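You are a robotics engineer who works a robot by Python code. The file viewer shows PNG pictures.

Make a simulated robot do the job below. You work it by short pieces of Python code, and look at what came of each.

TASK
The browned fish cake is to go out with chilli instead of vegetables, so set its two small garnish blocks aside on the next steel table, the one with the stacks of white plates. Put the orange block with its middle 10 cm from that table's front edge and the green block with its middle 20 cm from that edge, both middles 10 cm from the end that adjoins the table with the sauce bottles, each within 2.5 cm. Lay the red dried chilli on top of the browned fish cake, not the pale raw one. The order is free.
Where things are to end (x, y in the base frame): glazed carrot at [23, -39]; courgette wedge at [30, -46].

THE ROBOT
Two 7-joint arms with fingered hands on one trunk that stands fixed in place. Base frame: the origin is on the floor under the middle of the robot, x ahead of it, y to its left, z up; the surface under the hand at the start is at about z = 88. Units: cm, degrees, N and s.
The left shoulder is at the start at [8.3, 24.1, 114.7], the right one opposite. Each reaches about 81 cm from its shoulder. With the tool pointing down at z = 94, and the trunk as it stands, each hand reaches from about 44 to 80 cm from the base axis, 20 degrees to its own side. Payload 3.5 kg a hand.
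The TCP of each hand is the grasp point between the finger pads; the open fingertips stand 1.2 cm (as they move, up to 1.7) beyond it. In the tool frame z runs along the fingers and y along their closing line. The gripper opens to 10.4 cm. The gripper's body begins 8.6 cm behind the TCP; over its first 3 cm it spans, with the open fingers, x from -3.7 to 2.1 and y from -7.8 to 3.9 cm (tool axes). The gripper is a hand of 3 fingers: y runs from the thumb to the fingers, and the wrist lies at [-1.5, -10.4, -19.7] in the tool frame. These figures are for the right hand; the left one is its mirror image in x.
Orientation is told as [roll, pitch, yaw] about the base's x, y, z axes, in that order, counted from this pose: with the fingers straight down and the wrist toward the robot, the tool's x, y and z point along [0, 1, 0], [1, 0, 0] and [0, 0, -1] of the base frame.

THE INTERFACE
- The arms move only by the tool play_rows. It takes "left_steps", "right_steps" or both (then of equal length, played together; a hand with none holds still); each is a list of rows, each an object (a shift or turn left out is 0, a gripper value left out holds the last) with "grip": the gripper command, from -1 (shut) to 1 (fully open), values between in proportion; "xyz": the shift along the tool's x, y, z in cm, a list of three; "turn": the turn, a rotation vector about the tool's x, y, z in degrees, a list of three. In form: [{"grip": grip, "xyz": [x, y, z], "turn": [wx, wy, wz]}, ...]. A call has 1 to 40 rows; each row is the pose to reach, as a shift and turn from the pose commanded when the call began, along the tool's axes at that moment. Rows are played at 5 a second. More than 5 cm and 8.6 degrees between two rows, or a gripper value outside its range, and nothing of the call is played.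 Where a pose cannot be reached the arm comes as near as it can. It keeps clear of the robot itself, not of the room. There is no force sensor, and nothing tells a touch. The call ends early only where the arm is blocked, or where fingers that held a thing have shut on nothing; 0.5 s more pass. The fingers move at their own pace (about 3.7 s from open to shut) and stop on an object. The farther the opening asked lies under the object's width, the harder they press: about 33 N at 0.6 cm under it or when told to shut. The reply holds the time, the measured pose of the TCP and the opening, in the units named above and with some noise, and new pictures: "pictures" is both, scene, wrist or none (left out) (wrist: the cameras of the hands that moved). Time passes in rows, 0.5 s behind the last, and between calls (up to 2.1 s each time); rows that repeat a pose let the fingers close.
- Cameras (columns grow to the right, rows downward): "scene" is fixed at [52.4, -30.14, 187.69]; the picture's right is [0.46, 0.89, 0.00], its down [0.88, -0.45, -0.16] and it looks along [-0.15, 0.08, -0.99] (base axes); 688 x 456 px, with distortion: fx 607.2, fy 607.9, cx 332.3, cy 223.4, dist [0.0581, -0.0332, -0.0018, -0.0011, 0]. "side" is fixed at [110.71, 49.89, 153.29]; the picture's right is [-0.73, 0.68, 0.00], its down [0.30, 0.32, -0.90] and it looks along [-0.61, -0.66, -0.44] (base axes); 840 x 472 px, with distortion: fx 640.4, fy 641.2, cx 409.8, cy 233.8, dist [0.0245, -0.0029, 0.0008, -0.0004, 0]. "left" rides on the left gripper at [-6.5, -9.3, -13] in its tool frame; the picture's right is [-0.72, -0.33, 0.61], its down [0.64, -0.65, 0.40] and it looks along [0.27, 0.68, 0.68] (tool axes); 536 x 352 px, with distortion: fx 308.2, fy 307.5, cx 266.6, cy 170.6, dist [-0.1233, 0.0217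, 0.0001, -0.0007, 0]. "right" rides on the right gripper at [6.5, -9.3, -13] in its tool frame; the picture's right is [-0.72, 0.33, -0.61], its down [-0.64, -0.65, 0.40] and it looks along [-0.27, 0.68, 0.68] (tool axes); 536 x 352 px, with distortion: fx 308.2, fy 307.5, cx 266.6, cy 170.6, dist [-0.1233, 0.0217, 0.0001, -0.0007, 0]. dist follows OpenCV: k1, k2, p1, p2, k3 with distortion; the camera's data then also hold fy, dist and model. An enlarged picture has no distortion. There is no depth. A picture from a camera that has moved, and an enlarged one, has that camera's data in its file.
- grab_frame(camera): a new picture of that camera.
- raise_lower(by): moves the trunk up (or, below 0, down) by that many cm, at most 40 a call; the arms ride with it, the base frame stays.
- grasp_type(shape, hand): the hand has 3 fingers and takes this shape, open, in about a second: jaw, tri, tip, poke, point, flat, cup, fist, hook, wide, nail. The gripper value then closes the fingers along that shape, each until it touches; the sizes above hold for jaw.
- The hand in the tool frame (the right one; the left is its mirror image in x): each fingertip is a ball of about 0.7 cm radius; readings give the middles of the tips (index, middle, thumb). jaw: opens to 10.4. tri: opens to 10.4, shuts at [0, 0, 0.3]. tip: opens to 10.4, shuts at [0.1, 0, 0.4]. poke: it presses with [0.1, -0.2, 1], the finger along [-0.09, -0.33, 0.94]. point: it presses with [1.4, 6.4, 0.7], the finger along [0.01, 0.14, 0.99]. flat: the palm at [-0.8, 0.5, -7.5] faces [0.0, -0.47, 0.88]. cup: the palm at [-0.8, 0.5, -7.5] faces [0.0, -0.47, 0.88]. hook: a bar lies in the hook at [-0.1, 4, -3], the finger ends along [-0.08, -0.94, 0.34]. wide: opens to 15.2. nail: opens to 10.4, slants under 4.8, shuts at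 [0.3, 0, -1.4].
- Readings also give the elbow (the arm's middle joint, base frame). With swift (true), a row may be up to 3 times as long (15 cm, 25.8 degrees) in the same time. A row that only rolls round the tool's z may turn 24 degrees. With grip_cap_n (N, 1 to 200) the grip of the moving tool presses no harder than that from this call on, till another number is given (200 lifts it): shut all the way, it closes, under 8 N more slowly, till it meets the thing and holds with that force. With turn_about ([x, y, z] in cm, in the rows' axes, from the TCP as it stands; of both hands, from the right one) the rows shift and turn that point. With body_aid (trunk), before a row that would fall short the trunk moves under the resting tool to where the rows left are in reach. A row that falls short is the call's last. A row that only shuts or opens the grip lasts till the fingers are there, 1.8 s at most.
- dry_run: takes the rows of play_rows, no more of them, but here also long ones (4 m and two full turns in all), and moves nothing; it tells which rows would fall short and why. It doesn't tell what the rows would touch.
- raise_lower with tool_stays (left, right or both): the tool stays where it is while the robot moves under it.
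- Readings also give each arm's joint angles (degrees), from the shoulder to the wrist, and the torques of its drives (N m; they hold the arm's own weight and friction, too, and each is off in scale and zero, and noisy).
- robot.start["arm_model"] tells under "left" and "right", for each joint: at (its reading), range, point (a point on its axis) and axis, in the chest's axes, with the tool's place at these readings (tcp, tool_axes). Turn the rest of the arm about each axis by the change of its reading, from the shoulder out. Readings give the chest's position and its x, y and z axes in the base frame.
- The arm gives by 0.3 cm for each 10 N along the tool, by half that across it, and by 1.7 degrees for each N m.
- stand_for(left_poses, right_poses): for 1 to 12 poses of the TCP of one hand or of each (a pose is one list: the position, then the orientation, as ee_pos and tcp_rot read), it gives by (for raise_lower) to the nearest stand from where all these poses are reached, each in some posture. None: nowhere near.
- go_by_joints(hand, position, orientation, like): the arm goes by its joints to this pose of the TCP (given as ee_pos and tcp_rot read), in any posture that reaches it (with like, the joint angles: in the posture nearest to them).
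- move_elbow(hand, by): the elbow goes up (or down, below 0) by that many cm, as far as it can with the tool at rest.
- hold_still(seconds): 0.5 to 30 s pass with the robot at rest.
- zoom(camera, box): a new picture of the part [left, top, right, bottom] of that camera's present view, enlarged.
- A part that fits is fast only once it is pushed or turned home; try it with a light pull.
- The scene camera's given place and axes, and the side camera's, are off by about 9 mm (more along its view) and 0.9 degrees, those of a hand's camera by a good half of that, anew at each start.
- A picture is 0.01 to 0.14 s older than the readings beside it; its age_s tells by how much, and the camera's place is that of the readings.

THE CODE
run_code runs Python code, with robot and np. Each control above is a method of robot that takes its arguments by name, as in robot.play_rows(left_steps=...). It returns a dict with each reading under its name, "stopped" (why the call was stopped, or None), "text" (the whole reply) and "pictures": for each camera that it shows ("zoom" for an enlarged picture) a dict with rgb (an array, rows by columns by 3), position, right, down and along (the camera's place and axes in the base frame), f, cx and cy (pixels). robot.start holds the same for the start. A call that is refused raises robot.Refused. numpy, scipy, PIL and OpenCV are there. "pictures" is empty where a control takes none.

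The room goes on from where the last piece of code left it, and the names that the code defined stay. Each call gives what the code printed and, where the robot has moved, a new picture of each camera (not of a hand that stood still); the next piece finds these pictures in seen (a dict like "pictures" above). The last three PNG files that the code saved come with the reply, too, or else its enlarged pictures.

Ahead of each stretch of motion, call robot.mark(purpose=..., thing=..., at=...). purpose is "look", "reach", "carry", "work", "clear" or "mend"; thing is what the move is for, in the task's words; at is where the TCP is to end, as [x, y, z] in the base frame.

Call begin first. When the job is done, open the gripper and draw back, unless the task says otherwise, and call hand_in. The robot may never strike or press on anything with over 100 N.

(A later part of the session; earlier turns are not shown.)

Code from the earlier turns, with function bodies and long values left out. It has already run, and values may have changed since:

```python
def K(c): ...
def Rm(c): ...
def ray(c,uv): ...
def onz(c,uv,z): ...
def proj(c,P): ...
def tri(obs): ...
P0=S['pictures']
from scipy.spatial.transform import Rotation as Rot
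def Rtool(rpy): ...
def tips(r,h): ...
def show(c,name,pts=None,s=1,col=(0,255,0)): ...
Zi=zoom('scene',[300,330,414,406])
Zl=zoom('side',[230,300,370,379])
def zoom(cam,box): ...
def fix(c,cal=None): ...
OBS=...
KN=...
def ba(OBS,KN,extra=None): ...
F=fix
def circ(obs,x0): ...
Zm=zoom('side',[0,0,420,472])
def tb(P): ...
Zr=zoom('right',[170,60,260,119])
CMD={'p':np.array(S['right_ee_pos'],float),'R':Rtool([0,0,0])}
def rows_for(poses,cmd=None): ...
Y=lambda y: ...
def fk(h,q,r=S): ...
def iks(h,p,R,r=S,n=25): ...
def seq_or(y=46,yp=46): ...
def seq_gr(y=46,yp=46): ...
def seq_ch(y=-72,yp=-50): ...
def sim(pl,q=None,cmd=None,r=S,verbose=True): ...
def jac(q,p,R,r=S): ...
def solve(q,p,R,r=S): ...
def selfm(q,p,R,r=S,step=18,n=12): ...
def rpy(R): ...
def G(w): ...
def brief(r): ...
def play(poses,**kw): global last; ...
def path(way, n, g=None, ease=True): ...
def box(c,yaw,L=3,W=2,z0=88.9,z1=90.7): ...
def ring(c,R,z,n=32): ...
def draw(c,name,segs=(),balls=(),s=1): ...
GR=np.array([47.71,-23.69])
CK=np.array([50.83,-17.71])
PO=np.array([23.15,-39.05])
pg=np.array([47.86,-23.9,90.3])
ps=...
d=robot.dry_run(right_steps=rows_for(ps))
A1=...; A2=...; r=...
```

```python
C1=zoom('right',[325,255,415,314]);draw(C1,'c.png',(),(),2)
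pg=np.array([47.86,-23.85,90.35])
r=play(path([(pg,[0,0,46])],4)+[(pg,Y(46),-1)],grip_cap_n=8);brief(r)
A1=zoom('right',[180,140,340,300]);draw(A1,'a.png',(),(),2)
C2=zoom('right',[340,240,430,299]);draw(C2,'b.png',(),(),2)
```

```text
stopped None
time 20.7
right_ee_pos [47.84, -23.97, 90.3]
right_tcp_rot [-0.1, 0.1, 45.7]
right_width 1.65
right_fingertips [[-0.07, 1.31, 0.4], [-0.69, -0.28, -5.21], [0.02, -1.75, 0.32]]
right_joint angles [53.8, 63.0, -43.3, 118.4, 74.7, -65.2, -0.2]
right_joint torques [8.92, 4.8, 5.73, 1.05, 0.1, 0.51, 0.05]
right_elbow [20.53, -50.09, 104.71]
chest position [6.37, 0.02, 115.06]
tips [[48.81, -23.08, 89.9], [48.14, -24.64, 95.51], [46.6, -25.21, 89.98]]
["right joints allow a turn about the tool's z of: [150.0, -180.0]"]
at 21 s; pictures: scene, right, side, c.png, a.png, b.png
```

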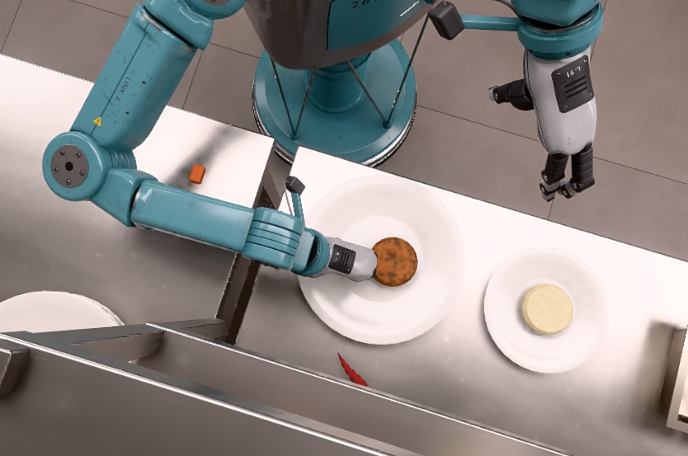

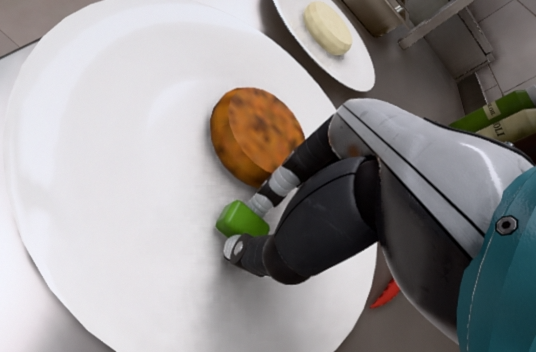

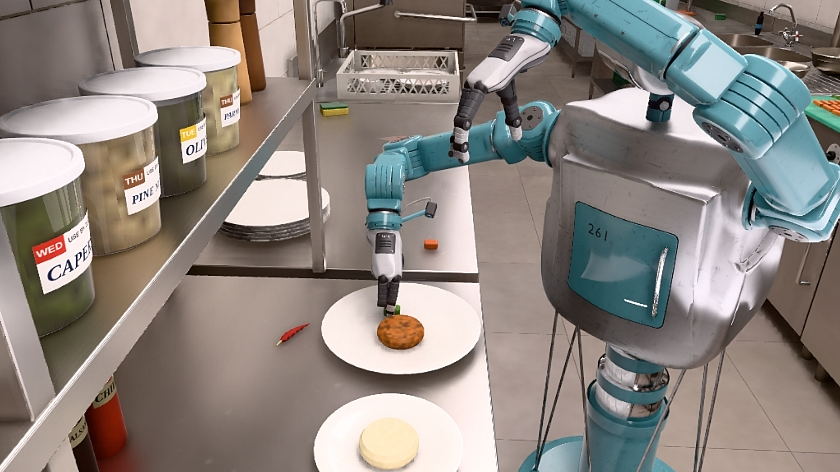

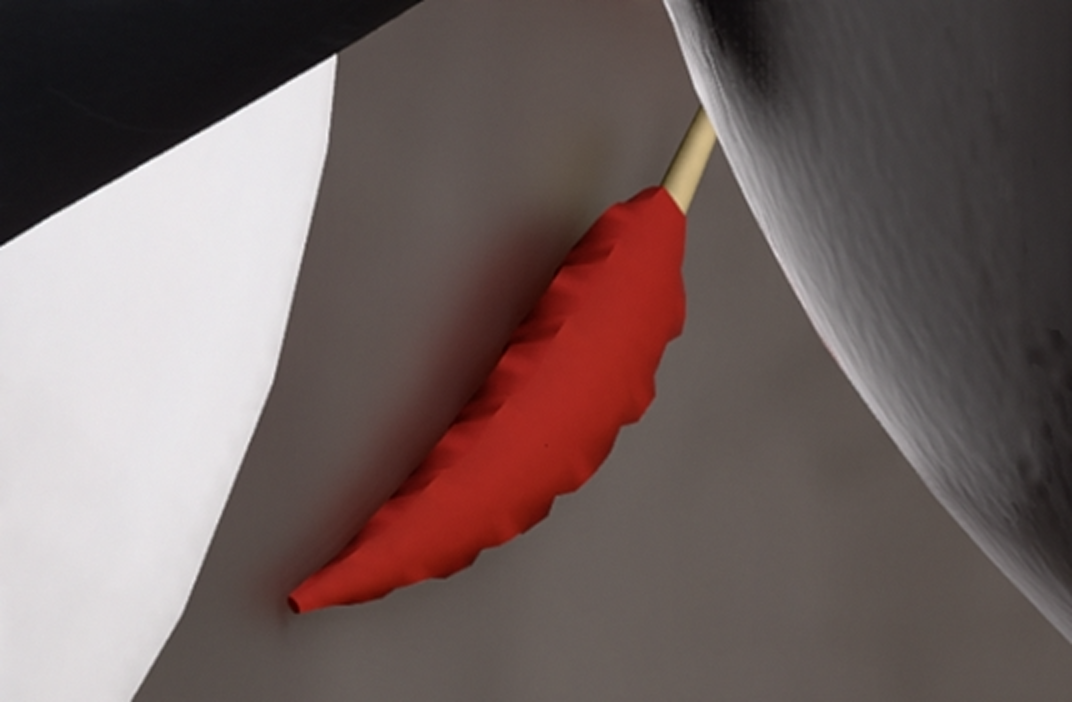

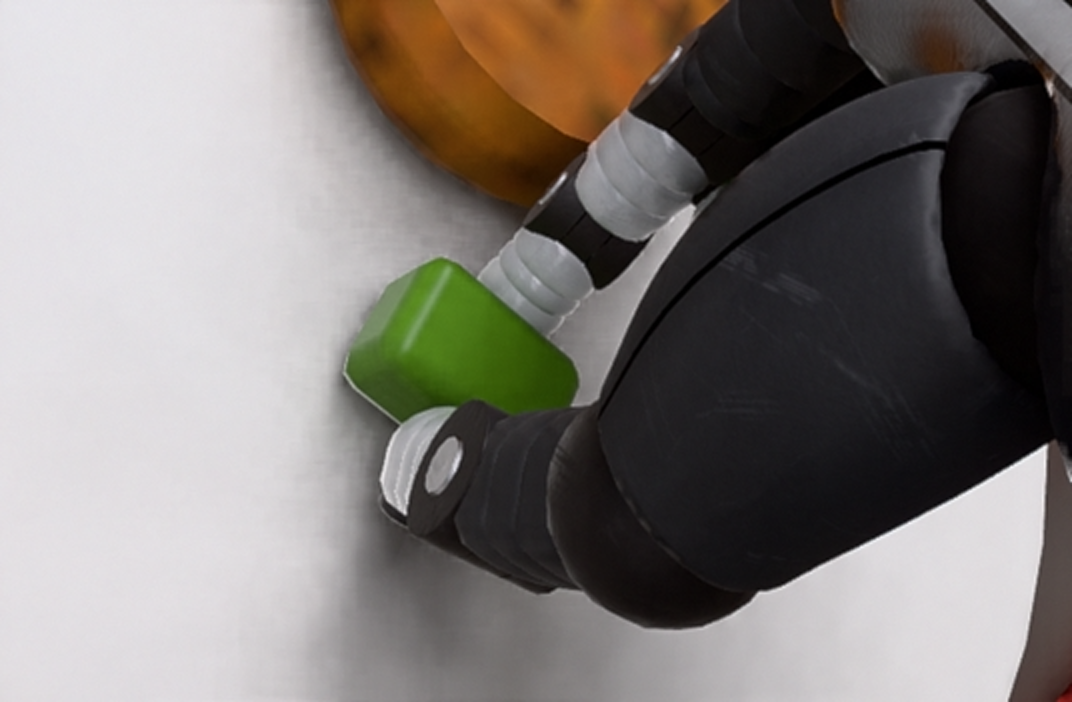

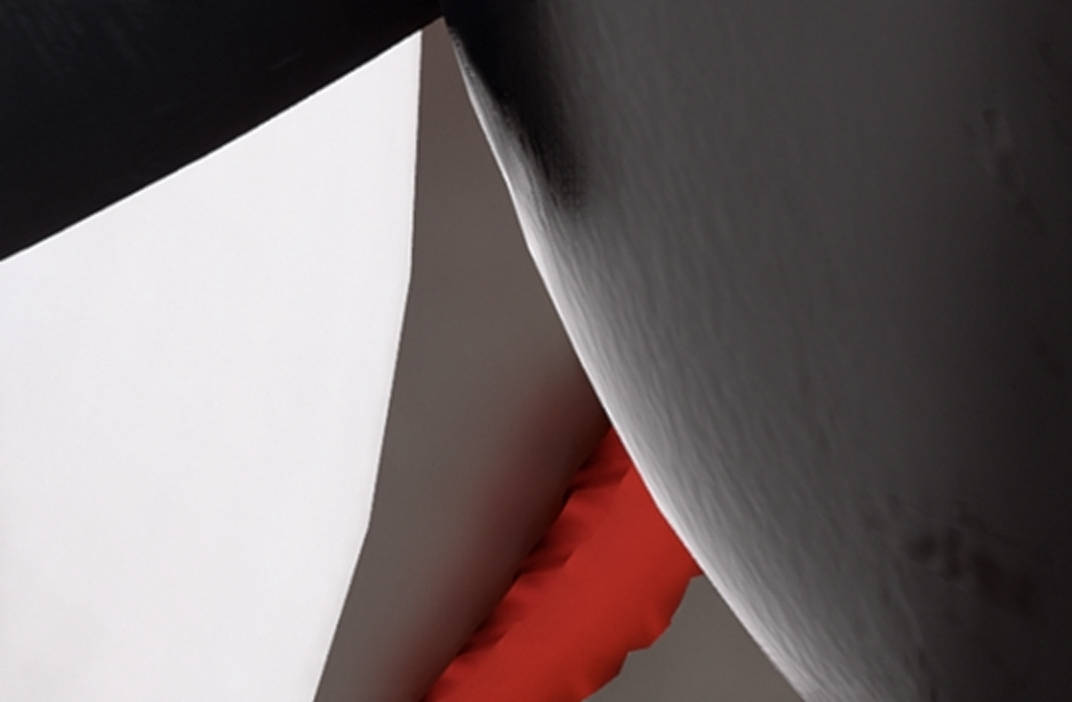

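```python
PG=np.array([30.5,-46.2])
ps=path([([47.65,-24.05,93.3],[0,0,46]),([43.5,-28.7,95],[0,0,46]),([34.3,-41,94.2],[0,0,46]),([30.7,-45.95,91.8],[0,0,46]),(np.r_[PG,89.42],[0,0,46])],18)
d=robot.dry_run(right_steps=rows_for(ps));print(d['text'])
if 'short' not in d['text']:
    robot.mark(purpose='carry',thing='green block (courgette wedge)',at=[30.5,-46.2,89.42])
    r=play(ps);brief(r)
    A1=zoom('right',[180,140,340,300]);draw(A1,'a.png',(),(),2)
    u=proj(F(P0['side']),[30.3,-46.2,89])[0]
    A2=zoom('side',[int(u[0]-60),int(u[1]-40),int(u[0]+60),int(u[1]+35)]);draw(A2,'b.png',(),(),1)
```

```text
every row is in reach
right fingertips at the last pose, as now bent (base frame): [[31.4, -45.3, 89.0], [30.9, -47.0, 94.6], [29.3, -47.4, 89.1]]
stopped None
time 24.8
right_ee_pos [30.5, -46.11, 89.38]
right_tcp_rot [-0.1, 0.1, 45.7]
right_width 1.6
right_fingertips [[-0.07, 1.31, 0.4], [-0.8, -0.18, -5.91], [0.02, -1.75, 0.32]]
right_joint angles [62.3, 117.7, -79.0, 117.8, 134.9, -41.2, -71.1]
right_joint torques [0.51, 6.88, 5.51, -0.6, 0.32, 0.16, 0.08]
right_elbow [-0.42, -52.16, 122.05]
chest position [6.45, -0.03, 114.95]
tips [[31.47, -45.22, 88.98], [30.95, -46.78, 95.29], [29.26, -47.35, 89.06]]
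["right joints allow a turn about the tool's z of: [60.0, -160.0]"]
at 25 s; pictures: scene, right, side, a.png, b.png
```

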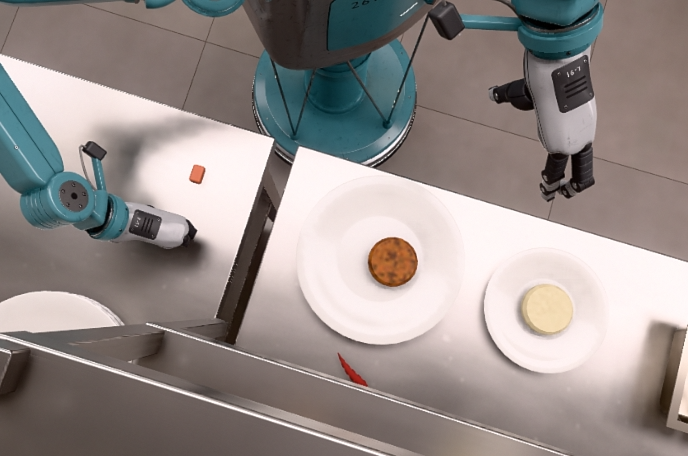

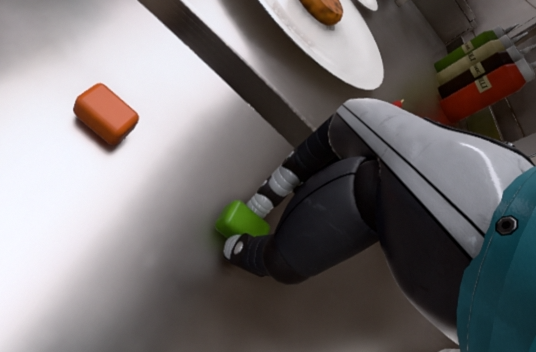

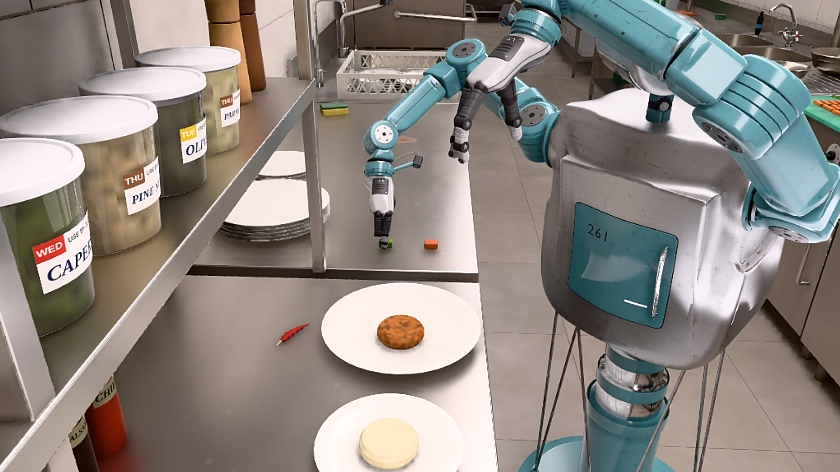

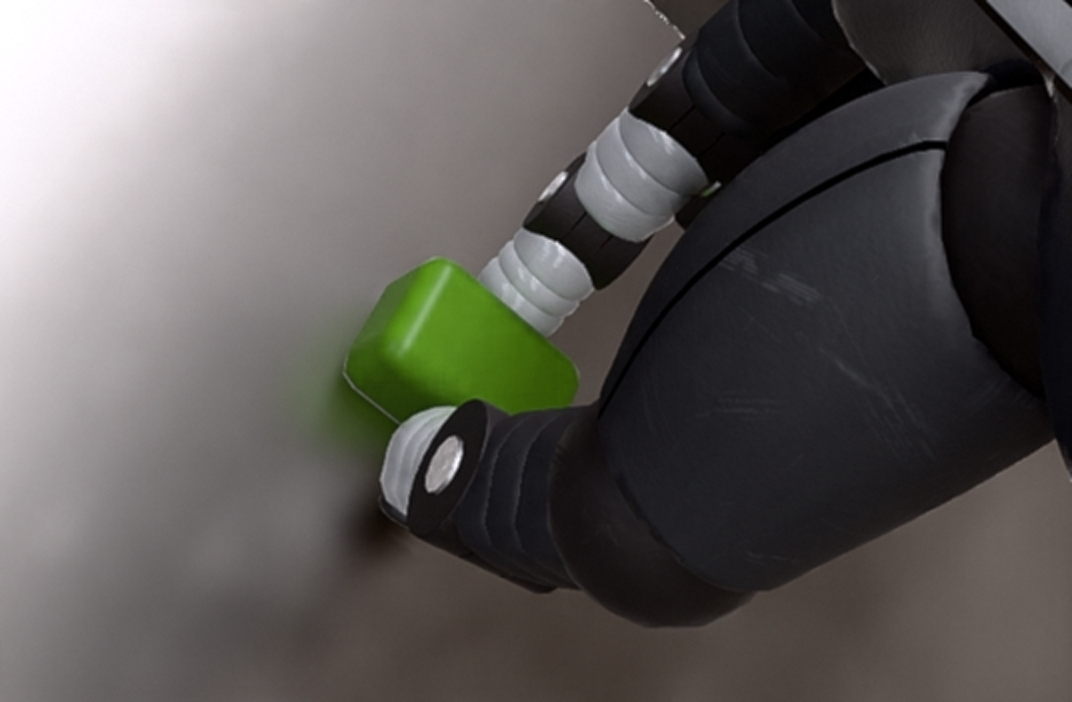

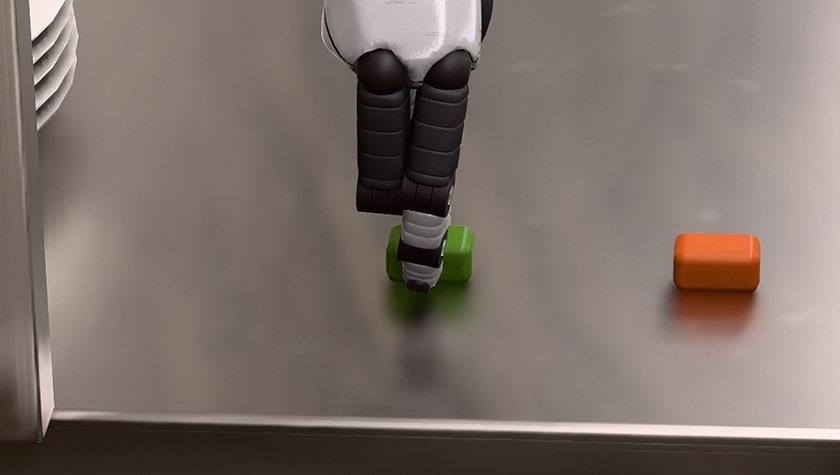

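```python
def redmask(c):
    a=c['rgb'].astype(float);return (a[...,0]>2.2*a[...,1])&(a[...,0]>45)
print('tip',tri([(F(Zi),(229,133)),(F(Zl),(481,142)),(F(Zr),(399/2,560/2)),(F(C1),(293/2,604/2))]))
print('base',tri([(F(Zi),(405,339)),(F(Zl),(306,245)),(F(Zr),(545/2,235/2)),(F(C1),(674/2,199/2))]))
gx,gy,gz=np.meshgrid(np.arange(59,67,.05),np.arange(-33.5,-29.5,.05),np.arange(87.5,90.2,.05),indexing='ij')
V=np.c_[gx.ravel(),gy.ravel(),gz.ravel()]
for c in (Zi,Zl,Zr,C1):
    m=redmask(c);u=np.round(proj(F(c),V)).astype(int)
    ok=(u[:,0]>=0)&(u[:,0]<m.shape[1])&(u[:,1]>=0)&(u[:,1]<m.shape[0]);V=V[ok];u=u[ok];V=V[m[u[:,1],u[:,0]]]
cm=V.mean(0);ax=np.linalg.svd(V-cm,full_matrices=False)[2][0];ax*=np.sign(ax[0]);print(cm,ax,np.degrees(np.arctan2(ax[1],ax[0])))
nn=np.array([-ax[1],ax[0],0]);s=(V-cm)@ax
for a in np.arange(-4,2.6,.5):
    W=V[abs(s-a)<.1]
    if len(W): print(a,W.mean(0),'w',round(np.ptp(W@nn),2),'z',round(W[:,2].min(),2),round(W[:,2].max(),2))
way=[([30.7,-45.95,92.3],[0,0,46]),([35,-40,94.5],[0,0,46]),([47,-29,96],[0,0,35]),([56,-28,96],[0,0,-10]),([62,-30.5,95],[0,0,-55]),([63.8,-31.6,92],[0,0,-71])]
ps=path(way,30)
ext=[([63.8,-31.6,87.3],Y(-71),None),([63.8,-31.6,93],Y(-71),None),([58,-25,95],Y(-50),None),([50.8,-17.7,94],Y(-25),None),([50.8,-17.7,90.6],Y(-25),None),([50.8,-17.7,96],Y(-25),None)]
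print(robot.dry_run(right_steps=rows_for(ps+ext))['text'])
sim(ps[2::3]+ext,r=last)
```

```text
tip (array([ 59.49, -31.99,  88.36]), [0.11, 0.07, 0.11, 0.27])
base (array([ 66.35, -30.36,  88.82]), [0.11, 0.12, 0.09, 0.27])
[ 63.84 -31.4   88.4 ] [ 0.96  0.27 -0.01] 15.471847347740592
-3.5 [ 60.41 -31.95  88.37] w 0.03 z 88.35 88.4
-3.0 [ 60.88 -31.89  88.5 ] w 0.31 z 88.05 88.95
-2.5 [ 61.39 -31.9   88.45] w 0.47 z 87.85 89.05
-2.0 [ 61.89 -31.83  88.46] w 0.78 z 87.55 89.3
-1.5 [ 62.4 -31.8  88.4] w 0.97 z 87.5 89.4
-1.0 [ 62.89 -31.7   88.43] w 1.15 z 87.5 89.65
-0.5 [ 63.37 -31.57  88.45] w 1.3 z 87.5 89.75
0.0 [ 63.87 -31.51  88.36] w 1.39 z 87.5 89.65
0.5 [ 64.34 -31.3   88.41] w 1.43 z 87.5 89.75
1.0 [ 64.82 -31.2   88.33] w 1.33 z 87.5 89.5
1.5 [ 65.27 -30.94  88.36] w 1.2 z 87.5 89.35
2.0 [ 65.7  -30.63  88.48] w 0.78 z 87.9 89.15
2.5 [ 66.14 -30.42  88.67] w 0.29 z 88.5 88.85
every row is in reach
right fingertips at the last pose, as now bent (base frame): [[52.0, -18.3, 95.6], [50.3, -18.3, 101.9], [49.3, -17.0, 95.7]]
[ 30.7  -45.95  92.28] [ 63. 120. -74. 119. 135. -45. -68.] [ -1. -52. 123.] 0.0
[ 33.21 -42.33  94.03] [ 58. 117. -65. 123. 130. -43. -56.] [  1. -52. 123.] 0.0
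[ 37.88 -36.61  95.09] [ 48. 107. -47. 127. 115. -42. -31.] [  6. -53. 121.] 0.0
[ 43.96 -30.53  95.87] [ 45.  81. -28. 125.  88. -62.   0.] [ 14. -54. 111.] 0.0
[ 49.76 -28.55  96.  ] [ 55.  64. -33. 119.  70. -76.  17.] [ 20. -51. 106.] 0.0
[ 54.82 -28.03  96.  ] [ 63.  52. -40. 114.  48. -91.  45.] [ 26. -47. 104.] 0.0
[ 58.46 -28.54  95.87] [  69.   41.  -45.  105.   34. -103.   63.] [ 30. -43. 104.] 0.0
[ 61.05 -29.96  95.33] [  73.   34.  -47.   92.   26. -111.   75.] [ 33. -39. 104.] 0.0
[ 62.86 -30.99  93.99] [  75.   28.  -48.   79.   20. -113.   83.] [ 34. -36. 105.] 0.0
[ 63.8 -31.6  92. ] [  75.   24.  -48.   71.   17. -113.   89.] [ 35. -35. 104.] 0.0
[ 63.8 -31.6  87.3] [  71.   24.  -49.   69.   16. -108.   91.] [ 34. -34. 102.] 0.0
[ 63.8 -31.6  93. ] [  76.   24.  -48.   71.   18. -114.   88.] [ 35. -35. 105.] 0.0
[ 58. -25.  95.] [  73.   30.  -51.   99.   26. -115.   85.] [ 33. -37. 104.] 2.8
[ 50.8 -17.7  94. ] [  71.   34.  -58.  121.   35. -115.   84.] [ 32. -39. 103.] 0.4
[ 50.8 -17.7  90.6] [  68.   35.  -61.  120.   31. -112.   85.] [ 31. -40. 102.] 0.0
[ 50.8 -17.7  96. ] [  74.   34.  -58.  121.   38. -115.   84.] [ 33. -39. 104.] 1.7
at 25 s; pictures: scene, side
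```

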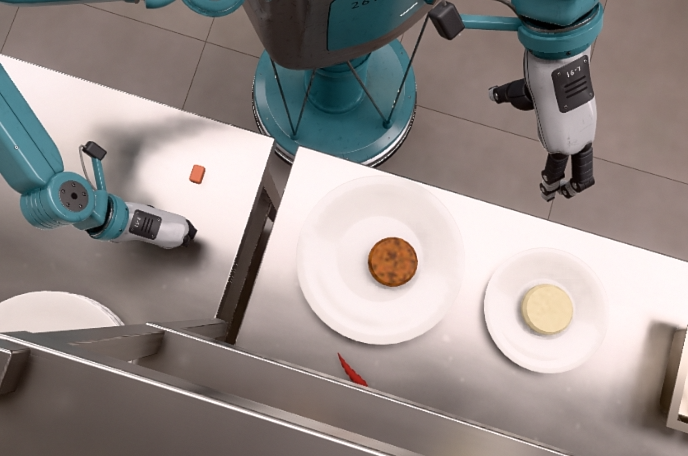

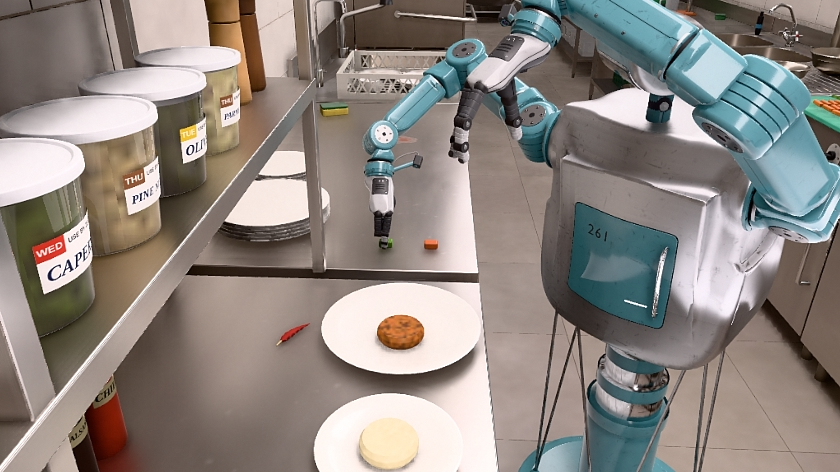

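```python
robot.mark(purpose='clear',thing='green block (courgette wedge)',at=[31.2,-45.2,93.8])
r=play([(CMD['p'],CMD['R'],G(3.1))]+path([([30.55,-46.1,91.8],[0,0,46]),([31.2,-45.2,93.8],[0,0,46])],4));print(r['right_width'],r['right_ee_pos'])
robot.mark(purpose='reach',thing='red dried chilli',at=[63.6,-31.6,87.4])
r=robot.grasp_type(shape='nail',hand='right');brief(r)
way=[([35.5,-39.5,95],[0,0,46]),([47,-29,96],[0,0,35]),([56,-28,95.5],[0,0,-10]),([62,-30.6,93.8],[0,0,-55]),([63.6,-31.6,90.2],[0,0,-71])]
ps=path(way,28,G(2.5))
d=robot.dry_run(right_steps=rows_for(ps+ext));print(d['text'])
print(max(np.degrees(Rot.from_matrix(a[1].T@b[1]).magnitude()) for a,b in zip(ps,ps[1:])))
if 'short' not in d['text']:
    r=play(ps);brief(r)
    A1=zoom('right',[170,130,350,300]);A2=zoom('side',[240,290,340,365])
    cl=[np.array(p) for p in [[59.49,-32.04,88.36],[61.39,-31.98,88.45],[62.89,-31.78,88.45],[63.87,-31.53,88.45],[64.82,-31.2,88.5],[66.35,-30.42,88.82]]]
    segs=list(zip(cl,cl[1:]))
    draw(A1,'a.png',segs,tips(last,'right'),2);draw(A2,'b.png',segs,tips(last,'right'),2)
```

```text
3.07 [31.18, -45.24, 93.78]
stopped None
time 28.1
right_ee_pos [31.17, -45.24, 93.73]
right_tcp_rot [-0.1, 0.1, 45.7]
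right_width 9.27
right_fingertips [[-0.06, 5.81, 0.26], [-1.0, -0.2, -4.76], [-0.01, -5.9, 0.21]]
right_joint angles [62.0, 120.2, -70.6, 120.0, 134.7, -46.1, -64.5]
right_joint torques [0.88, 6.28, 5.21, -1.13, 0.41, 0.15, 0.05]
right_elbow [-1.43, -51.31, 123.4]
chest position [6.46, -0.03, 114.95]
tips [[35.27, -41.12, 93.46], [31.75, -46.07, 98.49], [27.06, -49.47, 93.53]]
every row is in reach
right fingertips at the last pose, as now bent (base frame): [[56.1, -20.2, 95.8], [50.2, -18.4, 100.7], [45.5, -15.2, 95.8]]
10.170557860321289
Traceback (most recent call last):
  File "code25", line 11, in <module>
    r=play(ps);brief(r)
  File "code17", line 11, in play
    r=robot.play_rows(right_steps=rows_for(poses),**kw);last=r
Refused: row 15 steps farther than a row can; nothing moved
at 28 s; pictures: scene, right, side
```

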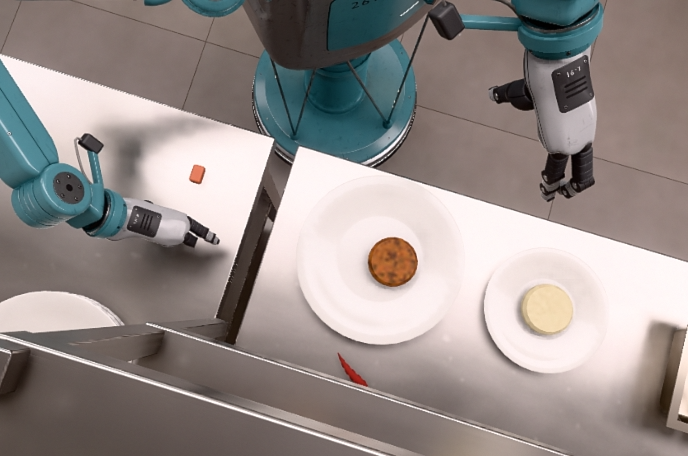

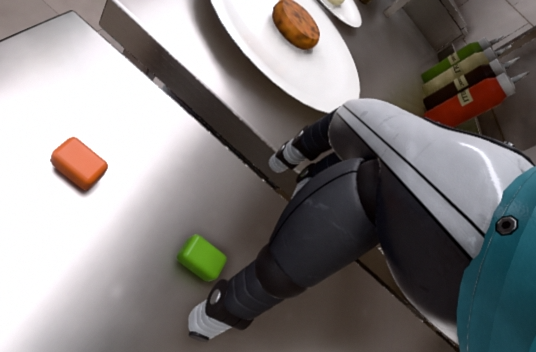

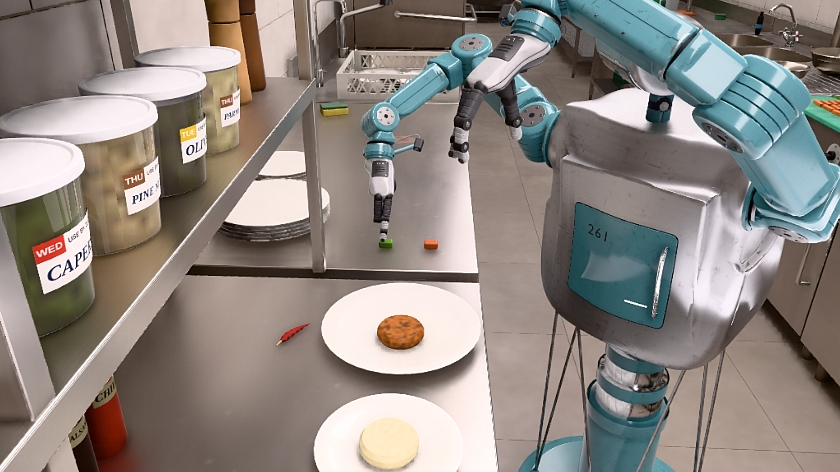

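```python
way=[([35.5,-39.5,95],[0,0,46]),([47,-29,96],[0,0,35]),([56,-28,95.5],[0,0,-10]),([62,-30.6,93.8],[0,0,-55]),([63.6,-31.6,90.6],[0,0,-71])]
ps=path(way,35,G(2.5))
d=robot.dry_run(right_steps=rows_for(ps+ext[:5]));print(d['text'])
print(max(np.degrees(Rot.from_matrix(a[1].T@b[1]).magnitude()) for a,b in zip(ps,ps[1:])))
if 'short' not in d['text']:
    r=play(ps);brief(r)
    A1=zoom('right',[170,130,350,300]);A2=zoom('side',[240,290,340,365])
    cl=[np.array(p) for p in [[59.49,-32.04,88.36],[61.39,-31.98,88.45],[62.89,-31.78,88.45],[63.87,-31.53,88.45],[64.82,-31.2,88.5],[66.35,-30.42,88.82]]]
    segs=list(zip(cl,cl[1:]))
    draw(A1,'a.png',segs,tips(last,'right'),2);draw(A2,'b.png',segs,tips(last,'right'),2)
```

```text
every row is in reach
right fingertips at the last pose, as now bent (base frame): [[56.1, -20.2, 90.4], [50.2, -18.4, 95.3], [45.4, -15.2, 90.4]]
8.119541205543836
stopped None
time 37.9
right_ee_pos [63.63, -31.64, 90.63]
right_tcp_rot [-0.2, 0.2, -71.0]
right_width 2.49
right_fingertips [[0.17, 1.93, -1.44], [-0.92, -0.46, -4.76], [0.3, -1.95, -1.5]]
right_joint angles [73.8, 24.3, -48.3, 70.4, 17.1, -111.6, 89.5]
right_joint torques [14.9, 1.1, 4.2, 2.17, -0.57, 0.1, 0.09]
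right_elbow [34.42, -34.69, 103.69]
chest position [6.47, -0.02, 114.95]
tips [[64.43, -33.41, 92.06], [62.63, -31.51, 95.39], [63.29, -29.7, 92.14]]
["right joints allow a turn about the tool's z of: [40.0, -150.0]"]
at 38 s; pictures: scene, right, side, a.png, b.png
```

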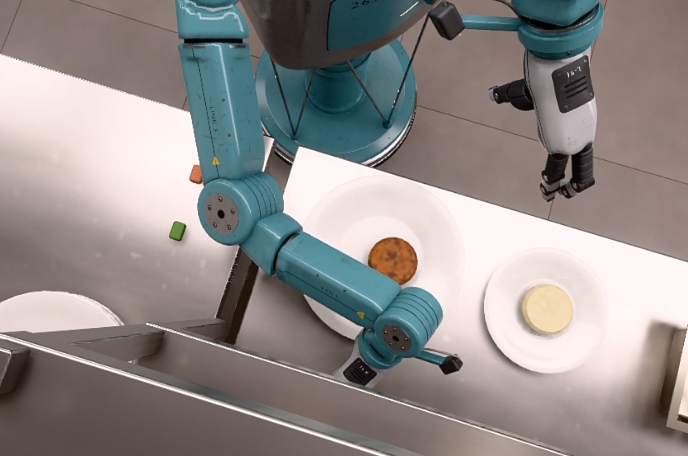

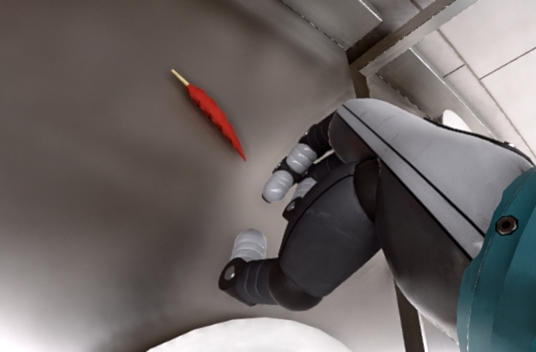

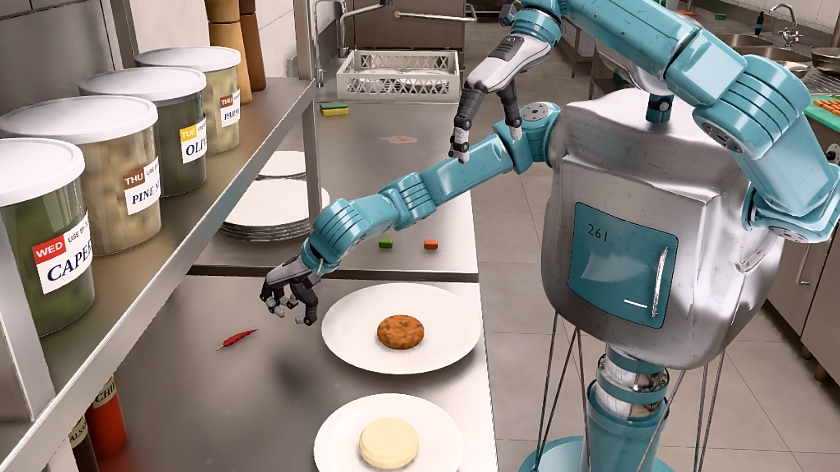

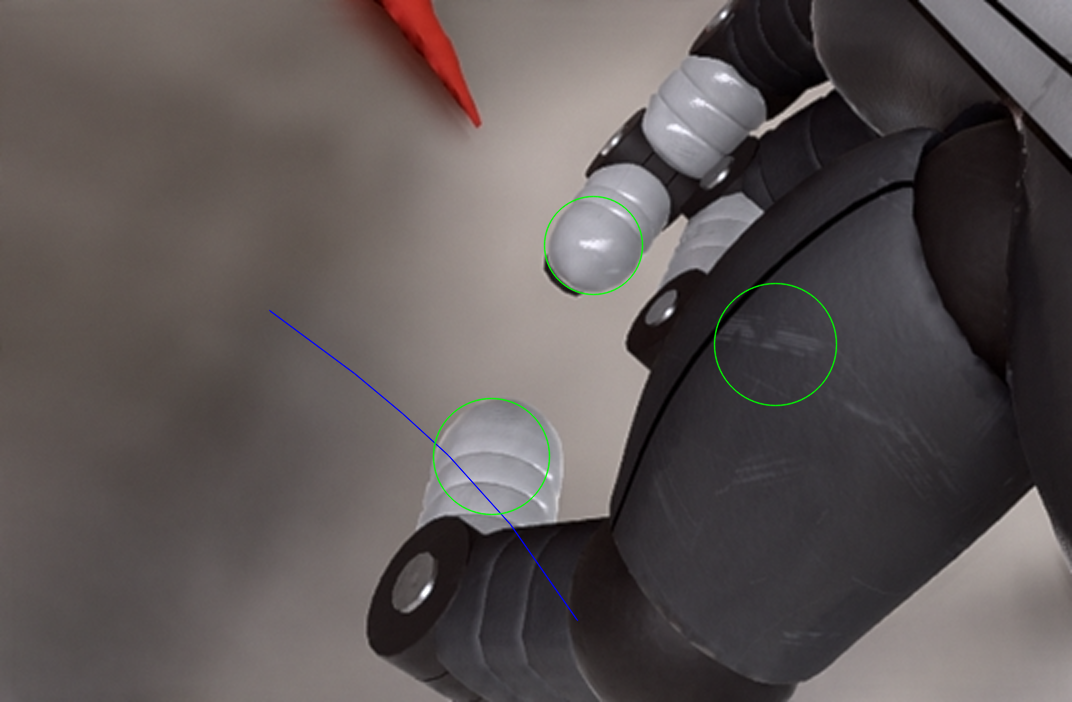

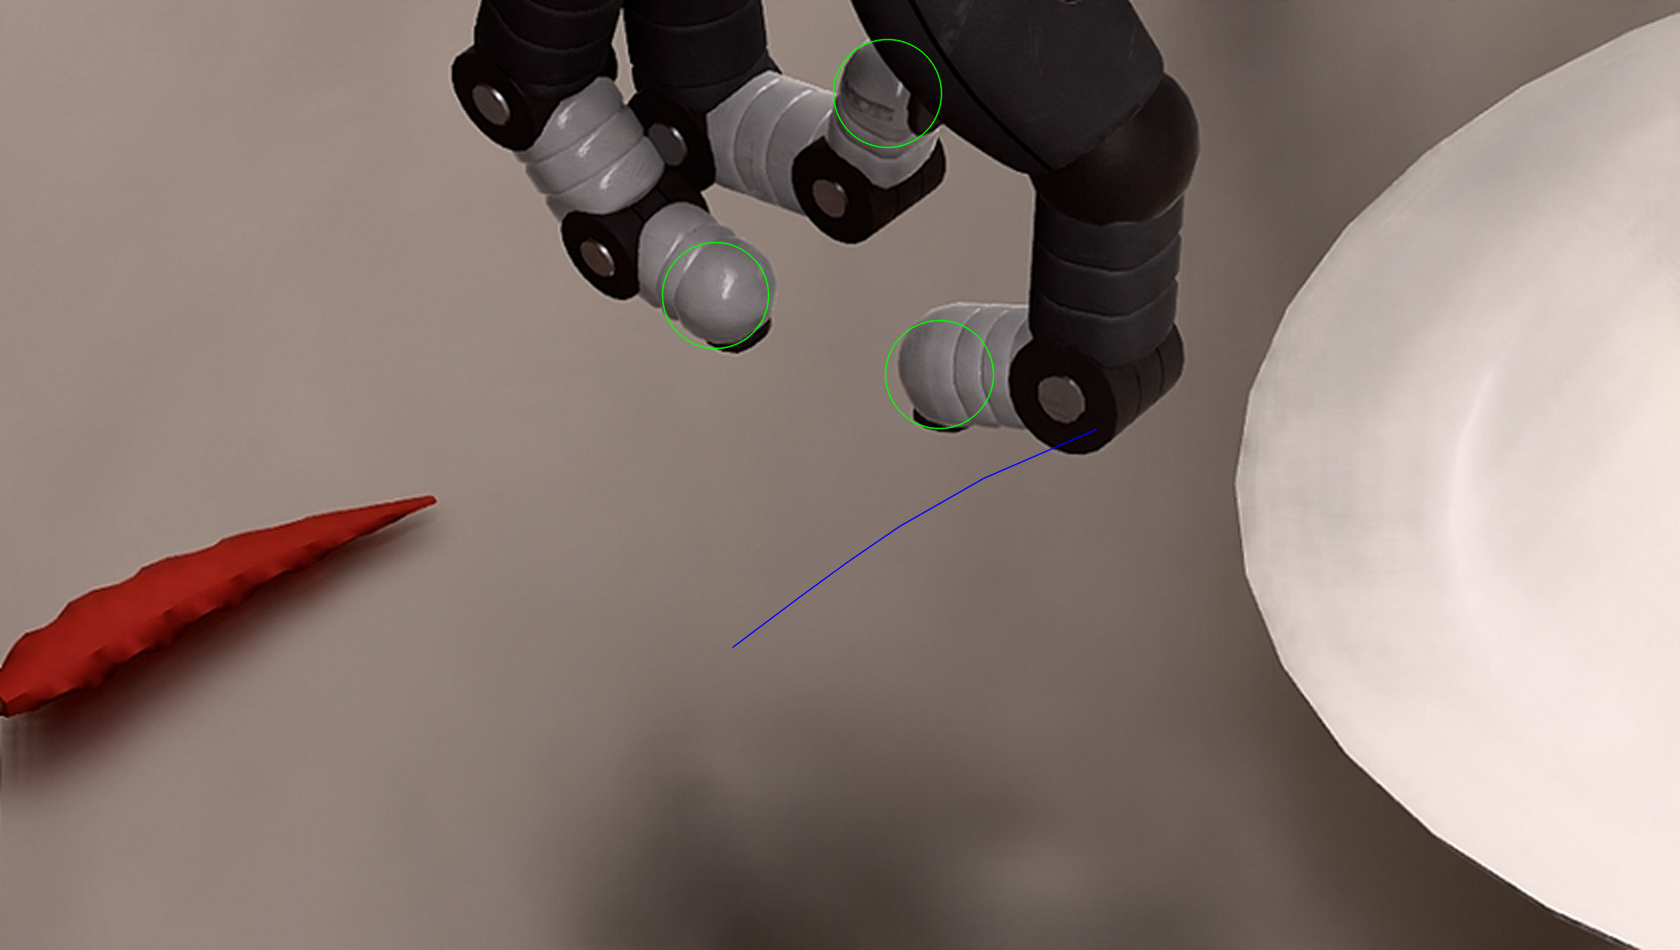

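```python
B1=zoom('right',[140,60,290,170]);draw(B1,'a.png',(),(),2)
B2=zoom('side',[170,300,310,379]);draw(B2,'b.png',(),(),1)
B3=zoom('left',[330,0,536,135]);draw(B3,'c.png',(),(),2)
print(last['text'])
```

```text
time: 37.9
left_ee_pos: [47.1, -4.15, 125.73]
left_tcp_rot: [-0.1, 0.1, 0.1]
left_width: 10.38
left_shape: jaw
left_fingertips: [[-0.61, 5.73, 0.28], [1.09, 6.0, 0.35], [0.03, -5.87, 0.23]]
left_joint angles: [136.2, 1.3, -73.3, 74.4, -95.6, 105.8, -107.7]
left_joint torques: [11.12, 2.13, 3.98, -1.46, -0.6, -0.22, 0.06]
left_elbow: [32.37, 22.06, 132.65]
right_ee_pos: [63.63, -31.64, 90.63]
right_tcp_rot: [-0.2, 0.2, -71.0]
right_width: 2.49
right_shape: nail
right_fingertips: [[0.17, 1.93, -1.44], [-0.92, -0.46, -4.76], [0.3, -1.95, -1.5]]
right_joint angles: [73.8, 24.3, -48.3, 70.4, 17.1, -111.6, 89.5]
right_joint torques: [14.9, 1.1, 4.2, 2.17, -0.57, 0.1, 0.09]
right_elbow: [34.42, -34.69, 103.69]
right joints allow a turn about the tool's z of: [40.0, -150.0]
trunk travel left (down, up): [-24.4, 51.0]
chest position: [6.47, -0.02, 114.95]
chest axes: [[0.9842, 0.0, -0.1773], [0.0, 1.0, -0.0001], [0.1773, 0.0001, 0.9842]]
at 38 s; pictures: a.png, b.png, c.png
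```

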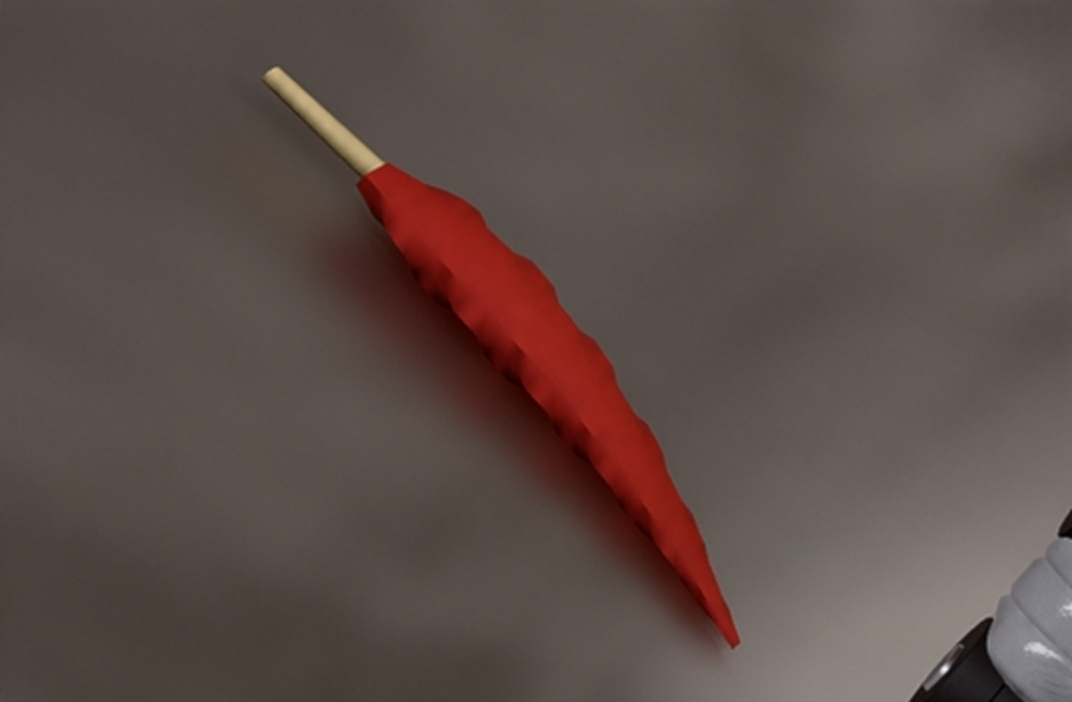

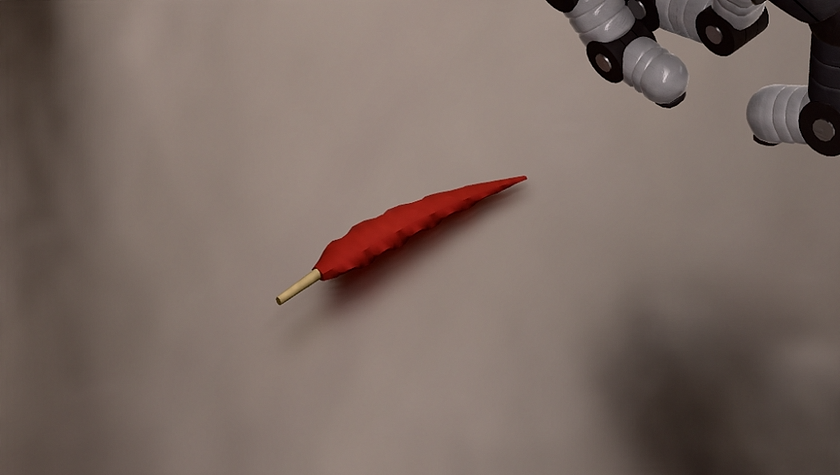

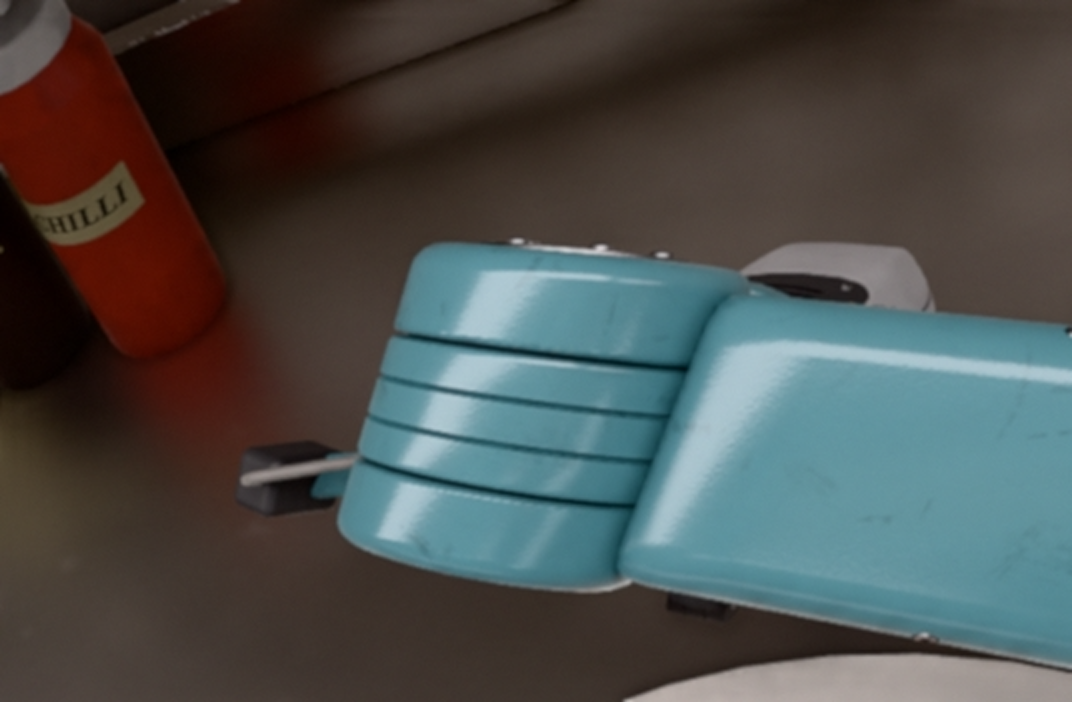

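```python
for n,a,b,z in [('tip',(736/2,646/2),(527,178),88.37),('base',(372/2,172/2),(318,273),88.85),('stem',(270/2,73/2),(278,301),88.9)]:
    print(n,onz(F(B1),a,z),onz(F(B2),b,z),tri([(F(B1),a),(F(B2),b)]))
def plan(c,z=88.5):
    m=redmask(c);v,u=np.nonzero(m);c2=F(c)
    d=np.c_[(u-c2['cx'])/c2['f'],(v-c2['cy'])/c2['f'],np.ones(len(u))]@Rm(c2);P=c2['position']+d*((z-c2['position'][2])/d[:,2:3])
    cm=P.mean(0);ax=np.linalg.svd(P-cm,full_matrices=False)[2][0];ax*=np.sign(ax[0]);s=(P-cm)@ax
    print(cm,np.degrees(np.arctan2(ax[1],ax[0])),[P[abs(s-a)<.15].mean(0)[:2].round(2).tolist() for a in(-2,-1,0,1,2)])
for c in (B1,B2,Zl,Zi): plan(c)
b=onz(F(B3),(175/2,330/2),88);print('bottle',b,tb(b))
print('shelf underside',[tb(onz(F(Zm),(430/2,535/2),z)) for z in (122,123,124,125)])
```

```text
tip [ 66.93 -36.57  88.37] [ 67.24 -36.63  88.37] (array([ 66.97, -37.07,  87.96]), [0.07, 0.07])
base [ 73.68 -35.65  88.85] [ 74.2  -35.8   88.85] (array([ 73.96, -36.25,  88.38]), [0.11, 0.11])
stem [ 75.08 -35.18  88.9 ] [ 75.65 -35.29  88.9 ] (array([ 75.41, -35.76,  88.42]), [0.1, 0.1])
[ 70.86 -36.34  88.5 ] 4.0919818469418265 [[68.87, -36.45], [69.87, -36.42], [70.86, -36.39], [71.86, -36.3], [72.85, -36.17]]
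[ 71.29 -36.54  88.5 ] 7.435401955184052 [[69.3, -36.75], [70.3, -36.75], [71.3, -36.64], [72.28, -36.47], [73.25, -36.16]]
[ 63.53 -31.56  88.5 ] 14.800910408285956 [[61.59, -32.03], [62.59, -31.9], [63.56, -31.67], [64.52, -31.37], [65.43, -30.94]]
[ 63.34 -31.59  88.5 ] 15.221872112026768 [[61.42, -32.11], [62.4, -31.94], [63.37, -31.68], [64.33, -31.39], [65.24, -30.95]]
bottle [ 95.15 -26.6   88.  ] [51.91 49.79 88.  ]
shelf underside [array([ 32.36,  60.39, 122.  ]), array([ 31.58,  62.14, 123.  ]), array([ 30.81,  63.9 , 124.  ]), array([ 30.03,  65.65, 125.  ])]
at 38 s; pictures: none, as the robot has not moved
```

```python
OBS['ctip']+=[(C1,(293/2,604/2),3)];OBS['cbase']+=[(C1,(674/2,199/2),3)]
OBS['ntip']=[(B1,(736/2,646/2),3),(B2,(527,178),2)]
OBS['nbase']=[(B1,(372/2,172/2),3),(B2,(318,273),2)]
OBS['nstem']=[(B1,(270/2,73/2),3),(B2,(278,301),2)]
tp=tips(last,'right')
KN+=[(tp[0],A2,(362,146),3),(tp[2],A2,(475,186),3),(tp[0],A1,(297,122),3),(tp[2],A1,(248,228),3)]
CAL,PT=ba(OBS,KN,lambda cal,p:[(p['n'+k][2]-p['c'+k][2])/.06 for k in('tip','base','stem')]+[(p['cornA'][2]-88)/.15,(p['cornB'][2]-88)/.15])
for c in (B1,B2): plan(c,88.4)
for y in (-81,-72,-65):
    print(y,robot.dry_run(right_steps=rows_for([([70.9,-36.6,90],Y(y),None),([70.9,-36.6,87.3],Y(y),None)]))['text'])
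    print(robot.stand_for(right_poses=[[70.9,-36.6,87.3,0,0,y]])['text'],robot.stand_for(right_poses=[[70.9,-36.6,87.3,0,0,y],[50.8,-17.7,90.6,0,0,-20]])['text'])
```

```text
cost 82.54988665148184 83
scene [ 0.22  0.51  0.02  1.34 -0.38 -0.49]
side [0.06 0.27 0.58 0.28 0.36 0.56]
right [ 0.55 -0.21 -1.22  0.57  0.01 -0.12]
left [-0.    0.43  0.23 -0.28 -0.05 -0.36]
orange [ 44.88 -20.71  90.72] [0.07 0.07 0.12] [array([ 2.1, -0.8]), array([ 1. , -0.9]), array([1.1, 1.8]), array([ 0.6, -1.1])]
green [ 47.71 -23.55  90.69] [0.07 0.07 0.12] [array([1.7, 0.1]), array([ 1.2, -0.3]), array([0.8, 1. ]), array([ 1.3, -0.4])]
cake [ 50.81 -17.56  91.18] [0.06 0.06 0.07] [array([-0.7, -1.2]), array([0.3, 0.2]), array([1.1, 0.1]), array([-4.4,  2.9])]
pale [68.83  0.47 91.15] [0.1  0.08 0.11] [array([-0.6,  0.2]), array([0.7, 0.2]), array([-0.4, -1.2])]
ctip [ 59.44 -32.02  88.29] [0.06 0.06 0.07] [array([-0.2,  0.8]), array([0.2, 1.1]), array([-0.7, -0.3]), array([0.7, 0.2]), array([0.2, 1.1])]
cstem [ 67.74 -29.79  88.78] [0.07 0.08 0.09] [array([-0.7,  1.6]), array([-0.5, -0.2]), array([ 1.2, -0. ])]
cbase [ 66.35 -30.45  88.76] [0.07 0.07 0.08] [array([-1.1,  3.6]), array([0.5, 0.8]), array([-1.1,  0.1]), array([-0.8,  0.1]), array([0.1, 3.3])]
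cornB [ 23.18 -24.86  88.08] [0.12 0.11 0.11] [array([-0.4,  0.5]), array([1.5, 1. ])]
cornA [ 26.21 -21.85  87.98] [0.11 0.11 0.11] [array([0. , 0.2]), array([ 0.4, -0.4])]
ntip [ 67.11 -36.7   88.25] [0.06 0.11 0.09] [array([-1.5, -2.9]), array([ 1.4, -1.3])]
nbase [ 74.09 -35.89  88.71] [0.06 0.11 0.09] [array([-0.3, -4.1]), array([ 1.6, -1. ])]
nstem [ 75.54 -35.43  88.72] [0.06 0.1  0.09] [array([-0.4, -3.2]), array([ 1.2, -1. ])]
[ 71.07 -36.46  88.4 ] 3.756789284589746 [[69.08, -36.56], [70.08, -36.53], [71.08, -36.51], [72.07, -36.43], [73.06, -36.27]]
[ 71.26 -36.56  88.4 ] 7.385790259550762 [[69.28, -36.77], [70.28, -36.76], [71.27, -36.65], [72.26, -36.49], [73.22, -36.18]]
-81 right hand would fall short: row 1, 2 (row 1: the arm is stretched; short by 1.4 cm and 2.0 degrees; the last pose is in reach with the trunk moved by -15.0 cm; with body_aid the robot looks for a place from which the rows are in reach)
right fingertips at the last pose, as now bent (base frame): [[71.4, -38.5, 88.7], [69.9, -36.3, 92.0], [70.9, -34.6, 88.8]]
by: -20.0 by: -20.0
-72 right hand would fall short: row 2 (row 2: the arm is stretched; short by 0.9 cm and 0.0 degrees; the last pose is in reach with the trunk moved by -15.0 cm; with body_aid the robot looks for a place from which the rows are in reach)
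right fingertips at the last pose, as now bent (base frame): [[71.7, -38.4, 88.7], [69.9, -36.5, 92.0], [70.6, -34.6, 88.8]]
by: -20.0 by: -20.0
-65 every row is in reach
right fingertips at the last pose, as now bent (base frame): [[71.9, -38.3, 88.7], [69.9, -36.6, 92.0], [70.3, -34.7, 88.8]]
by: -20.0 by: -20.0
at 38 s; pictures: scene, side
```

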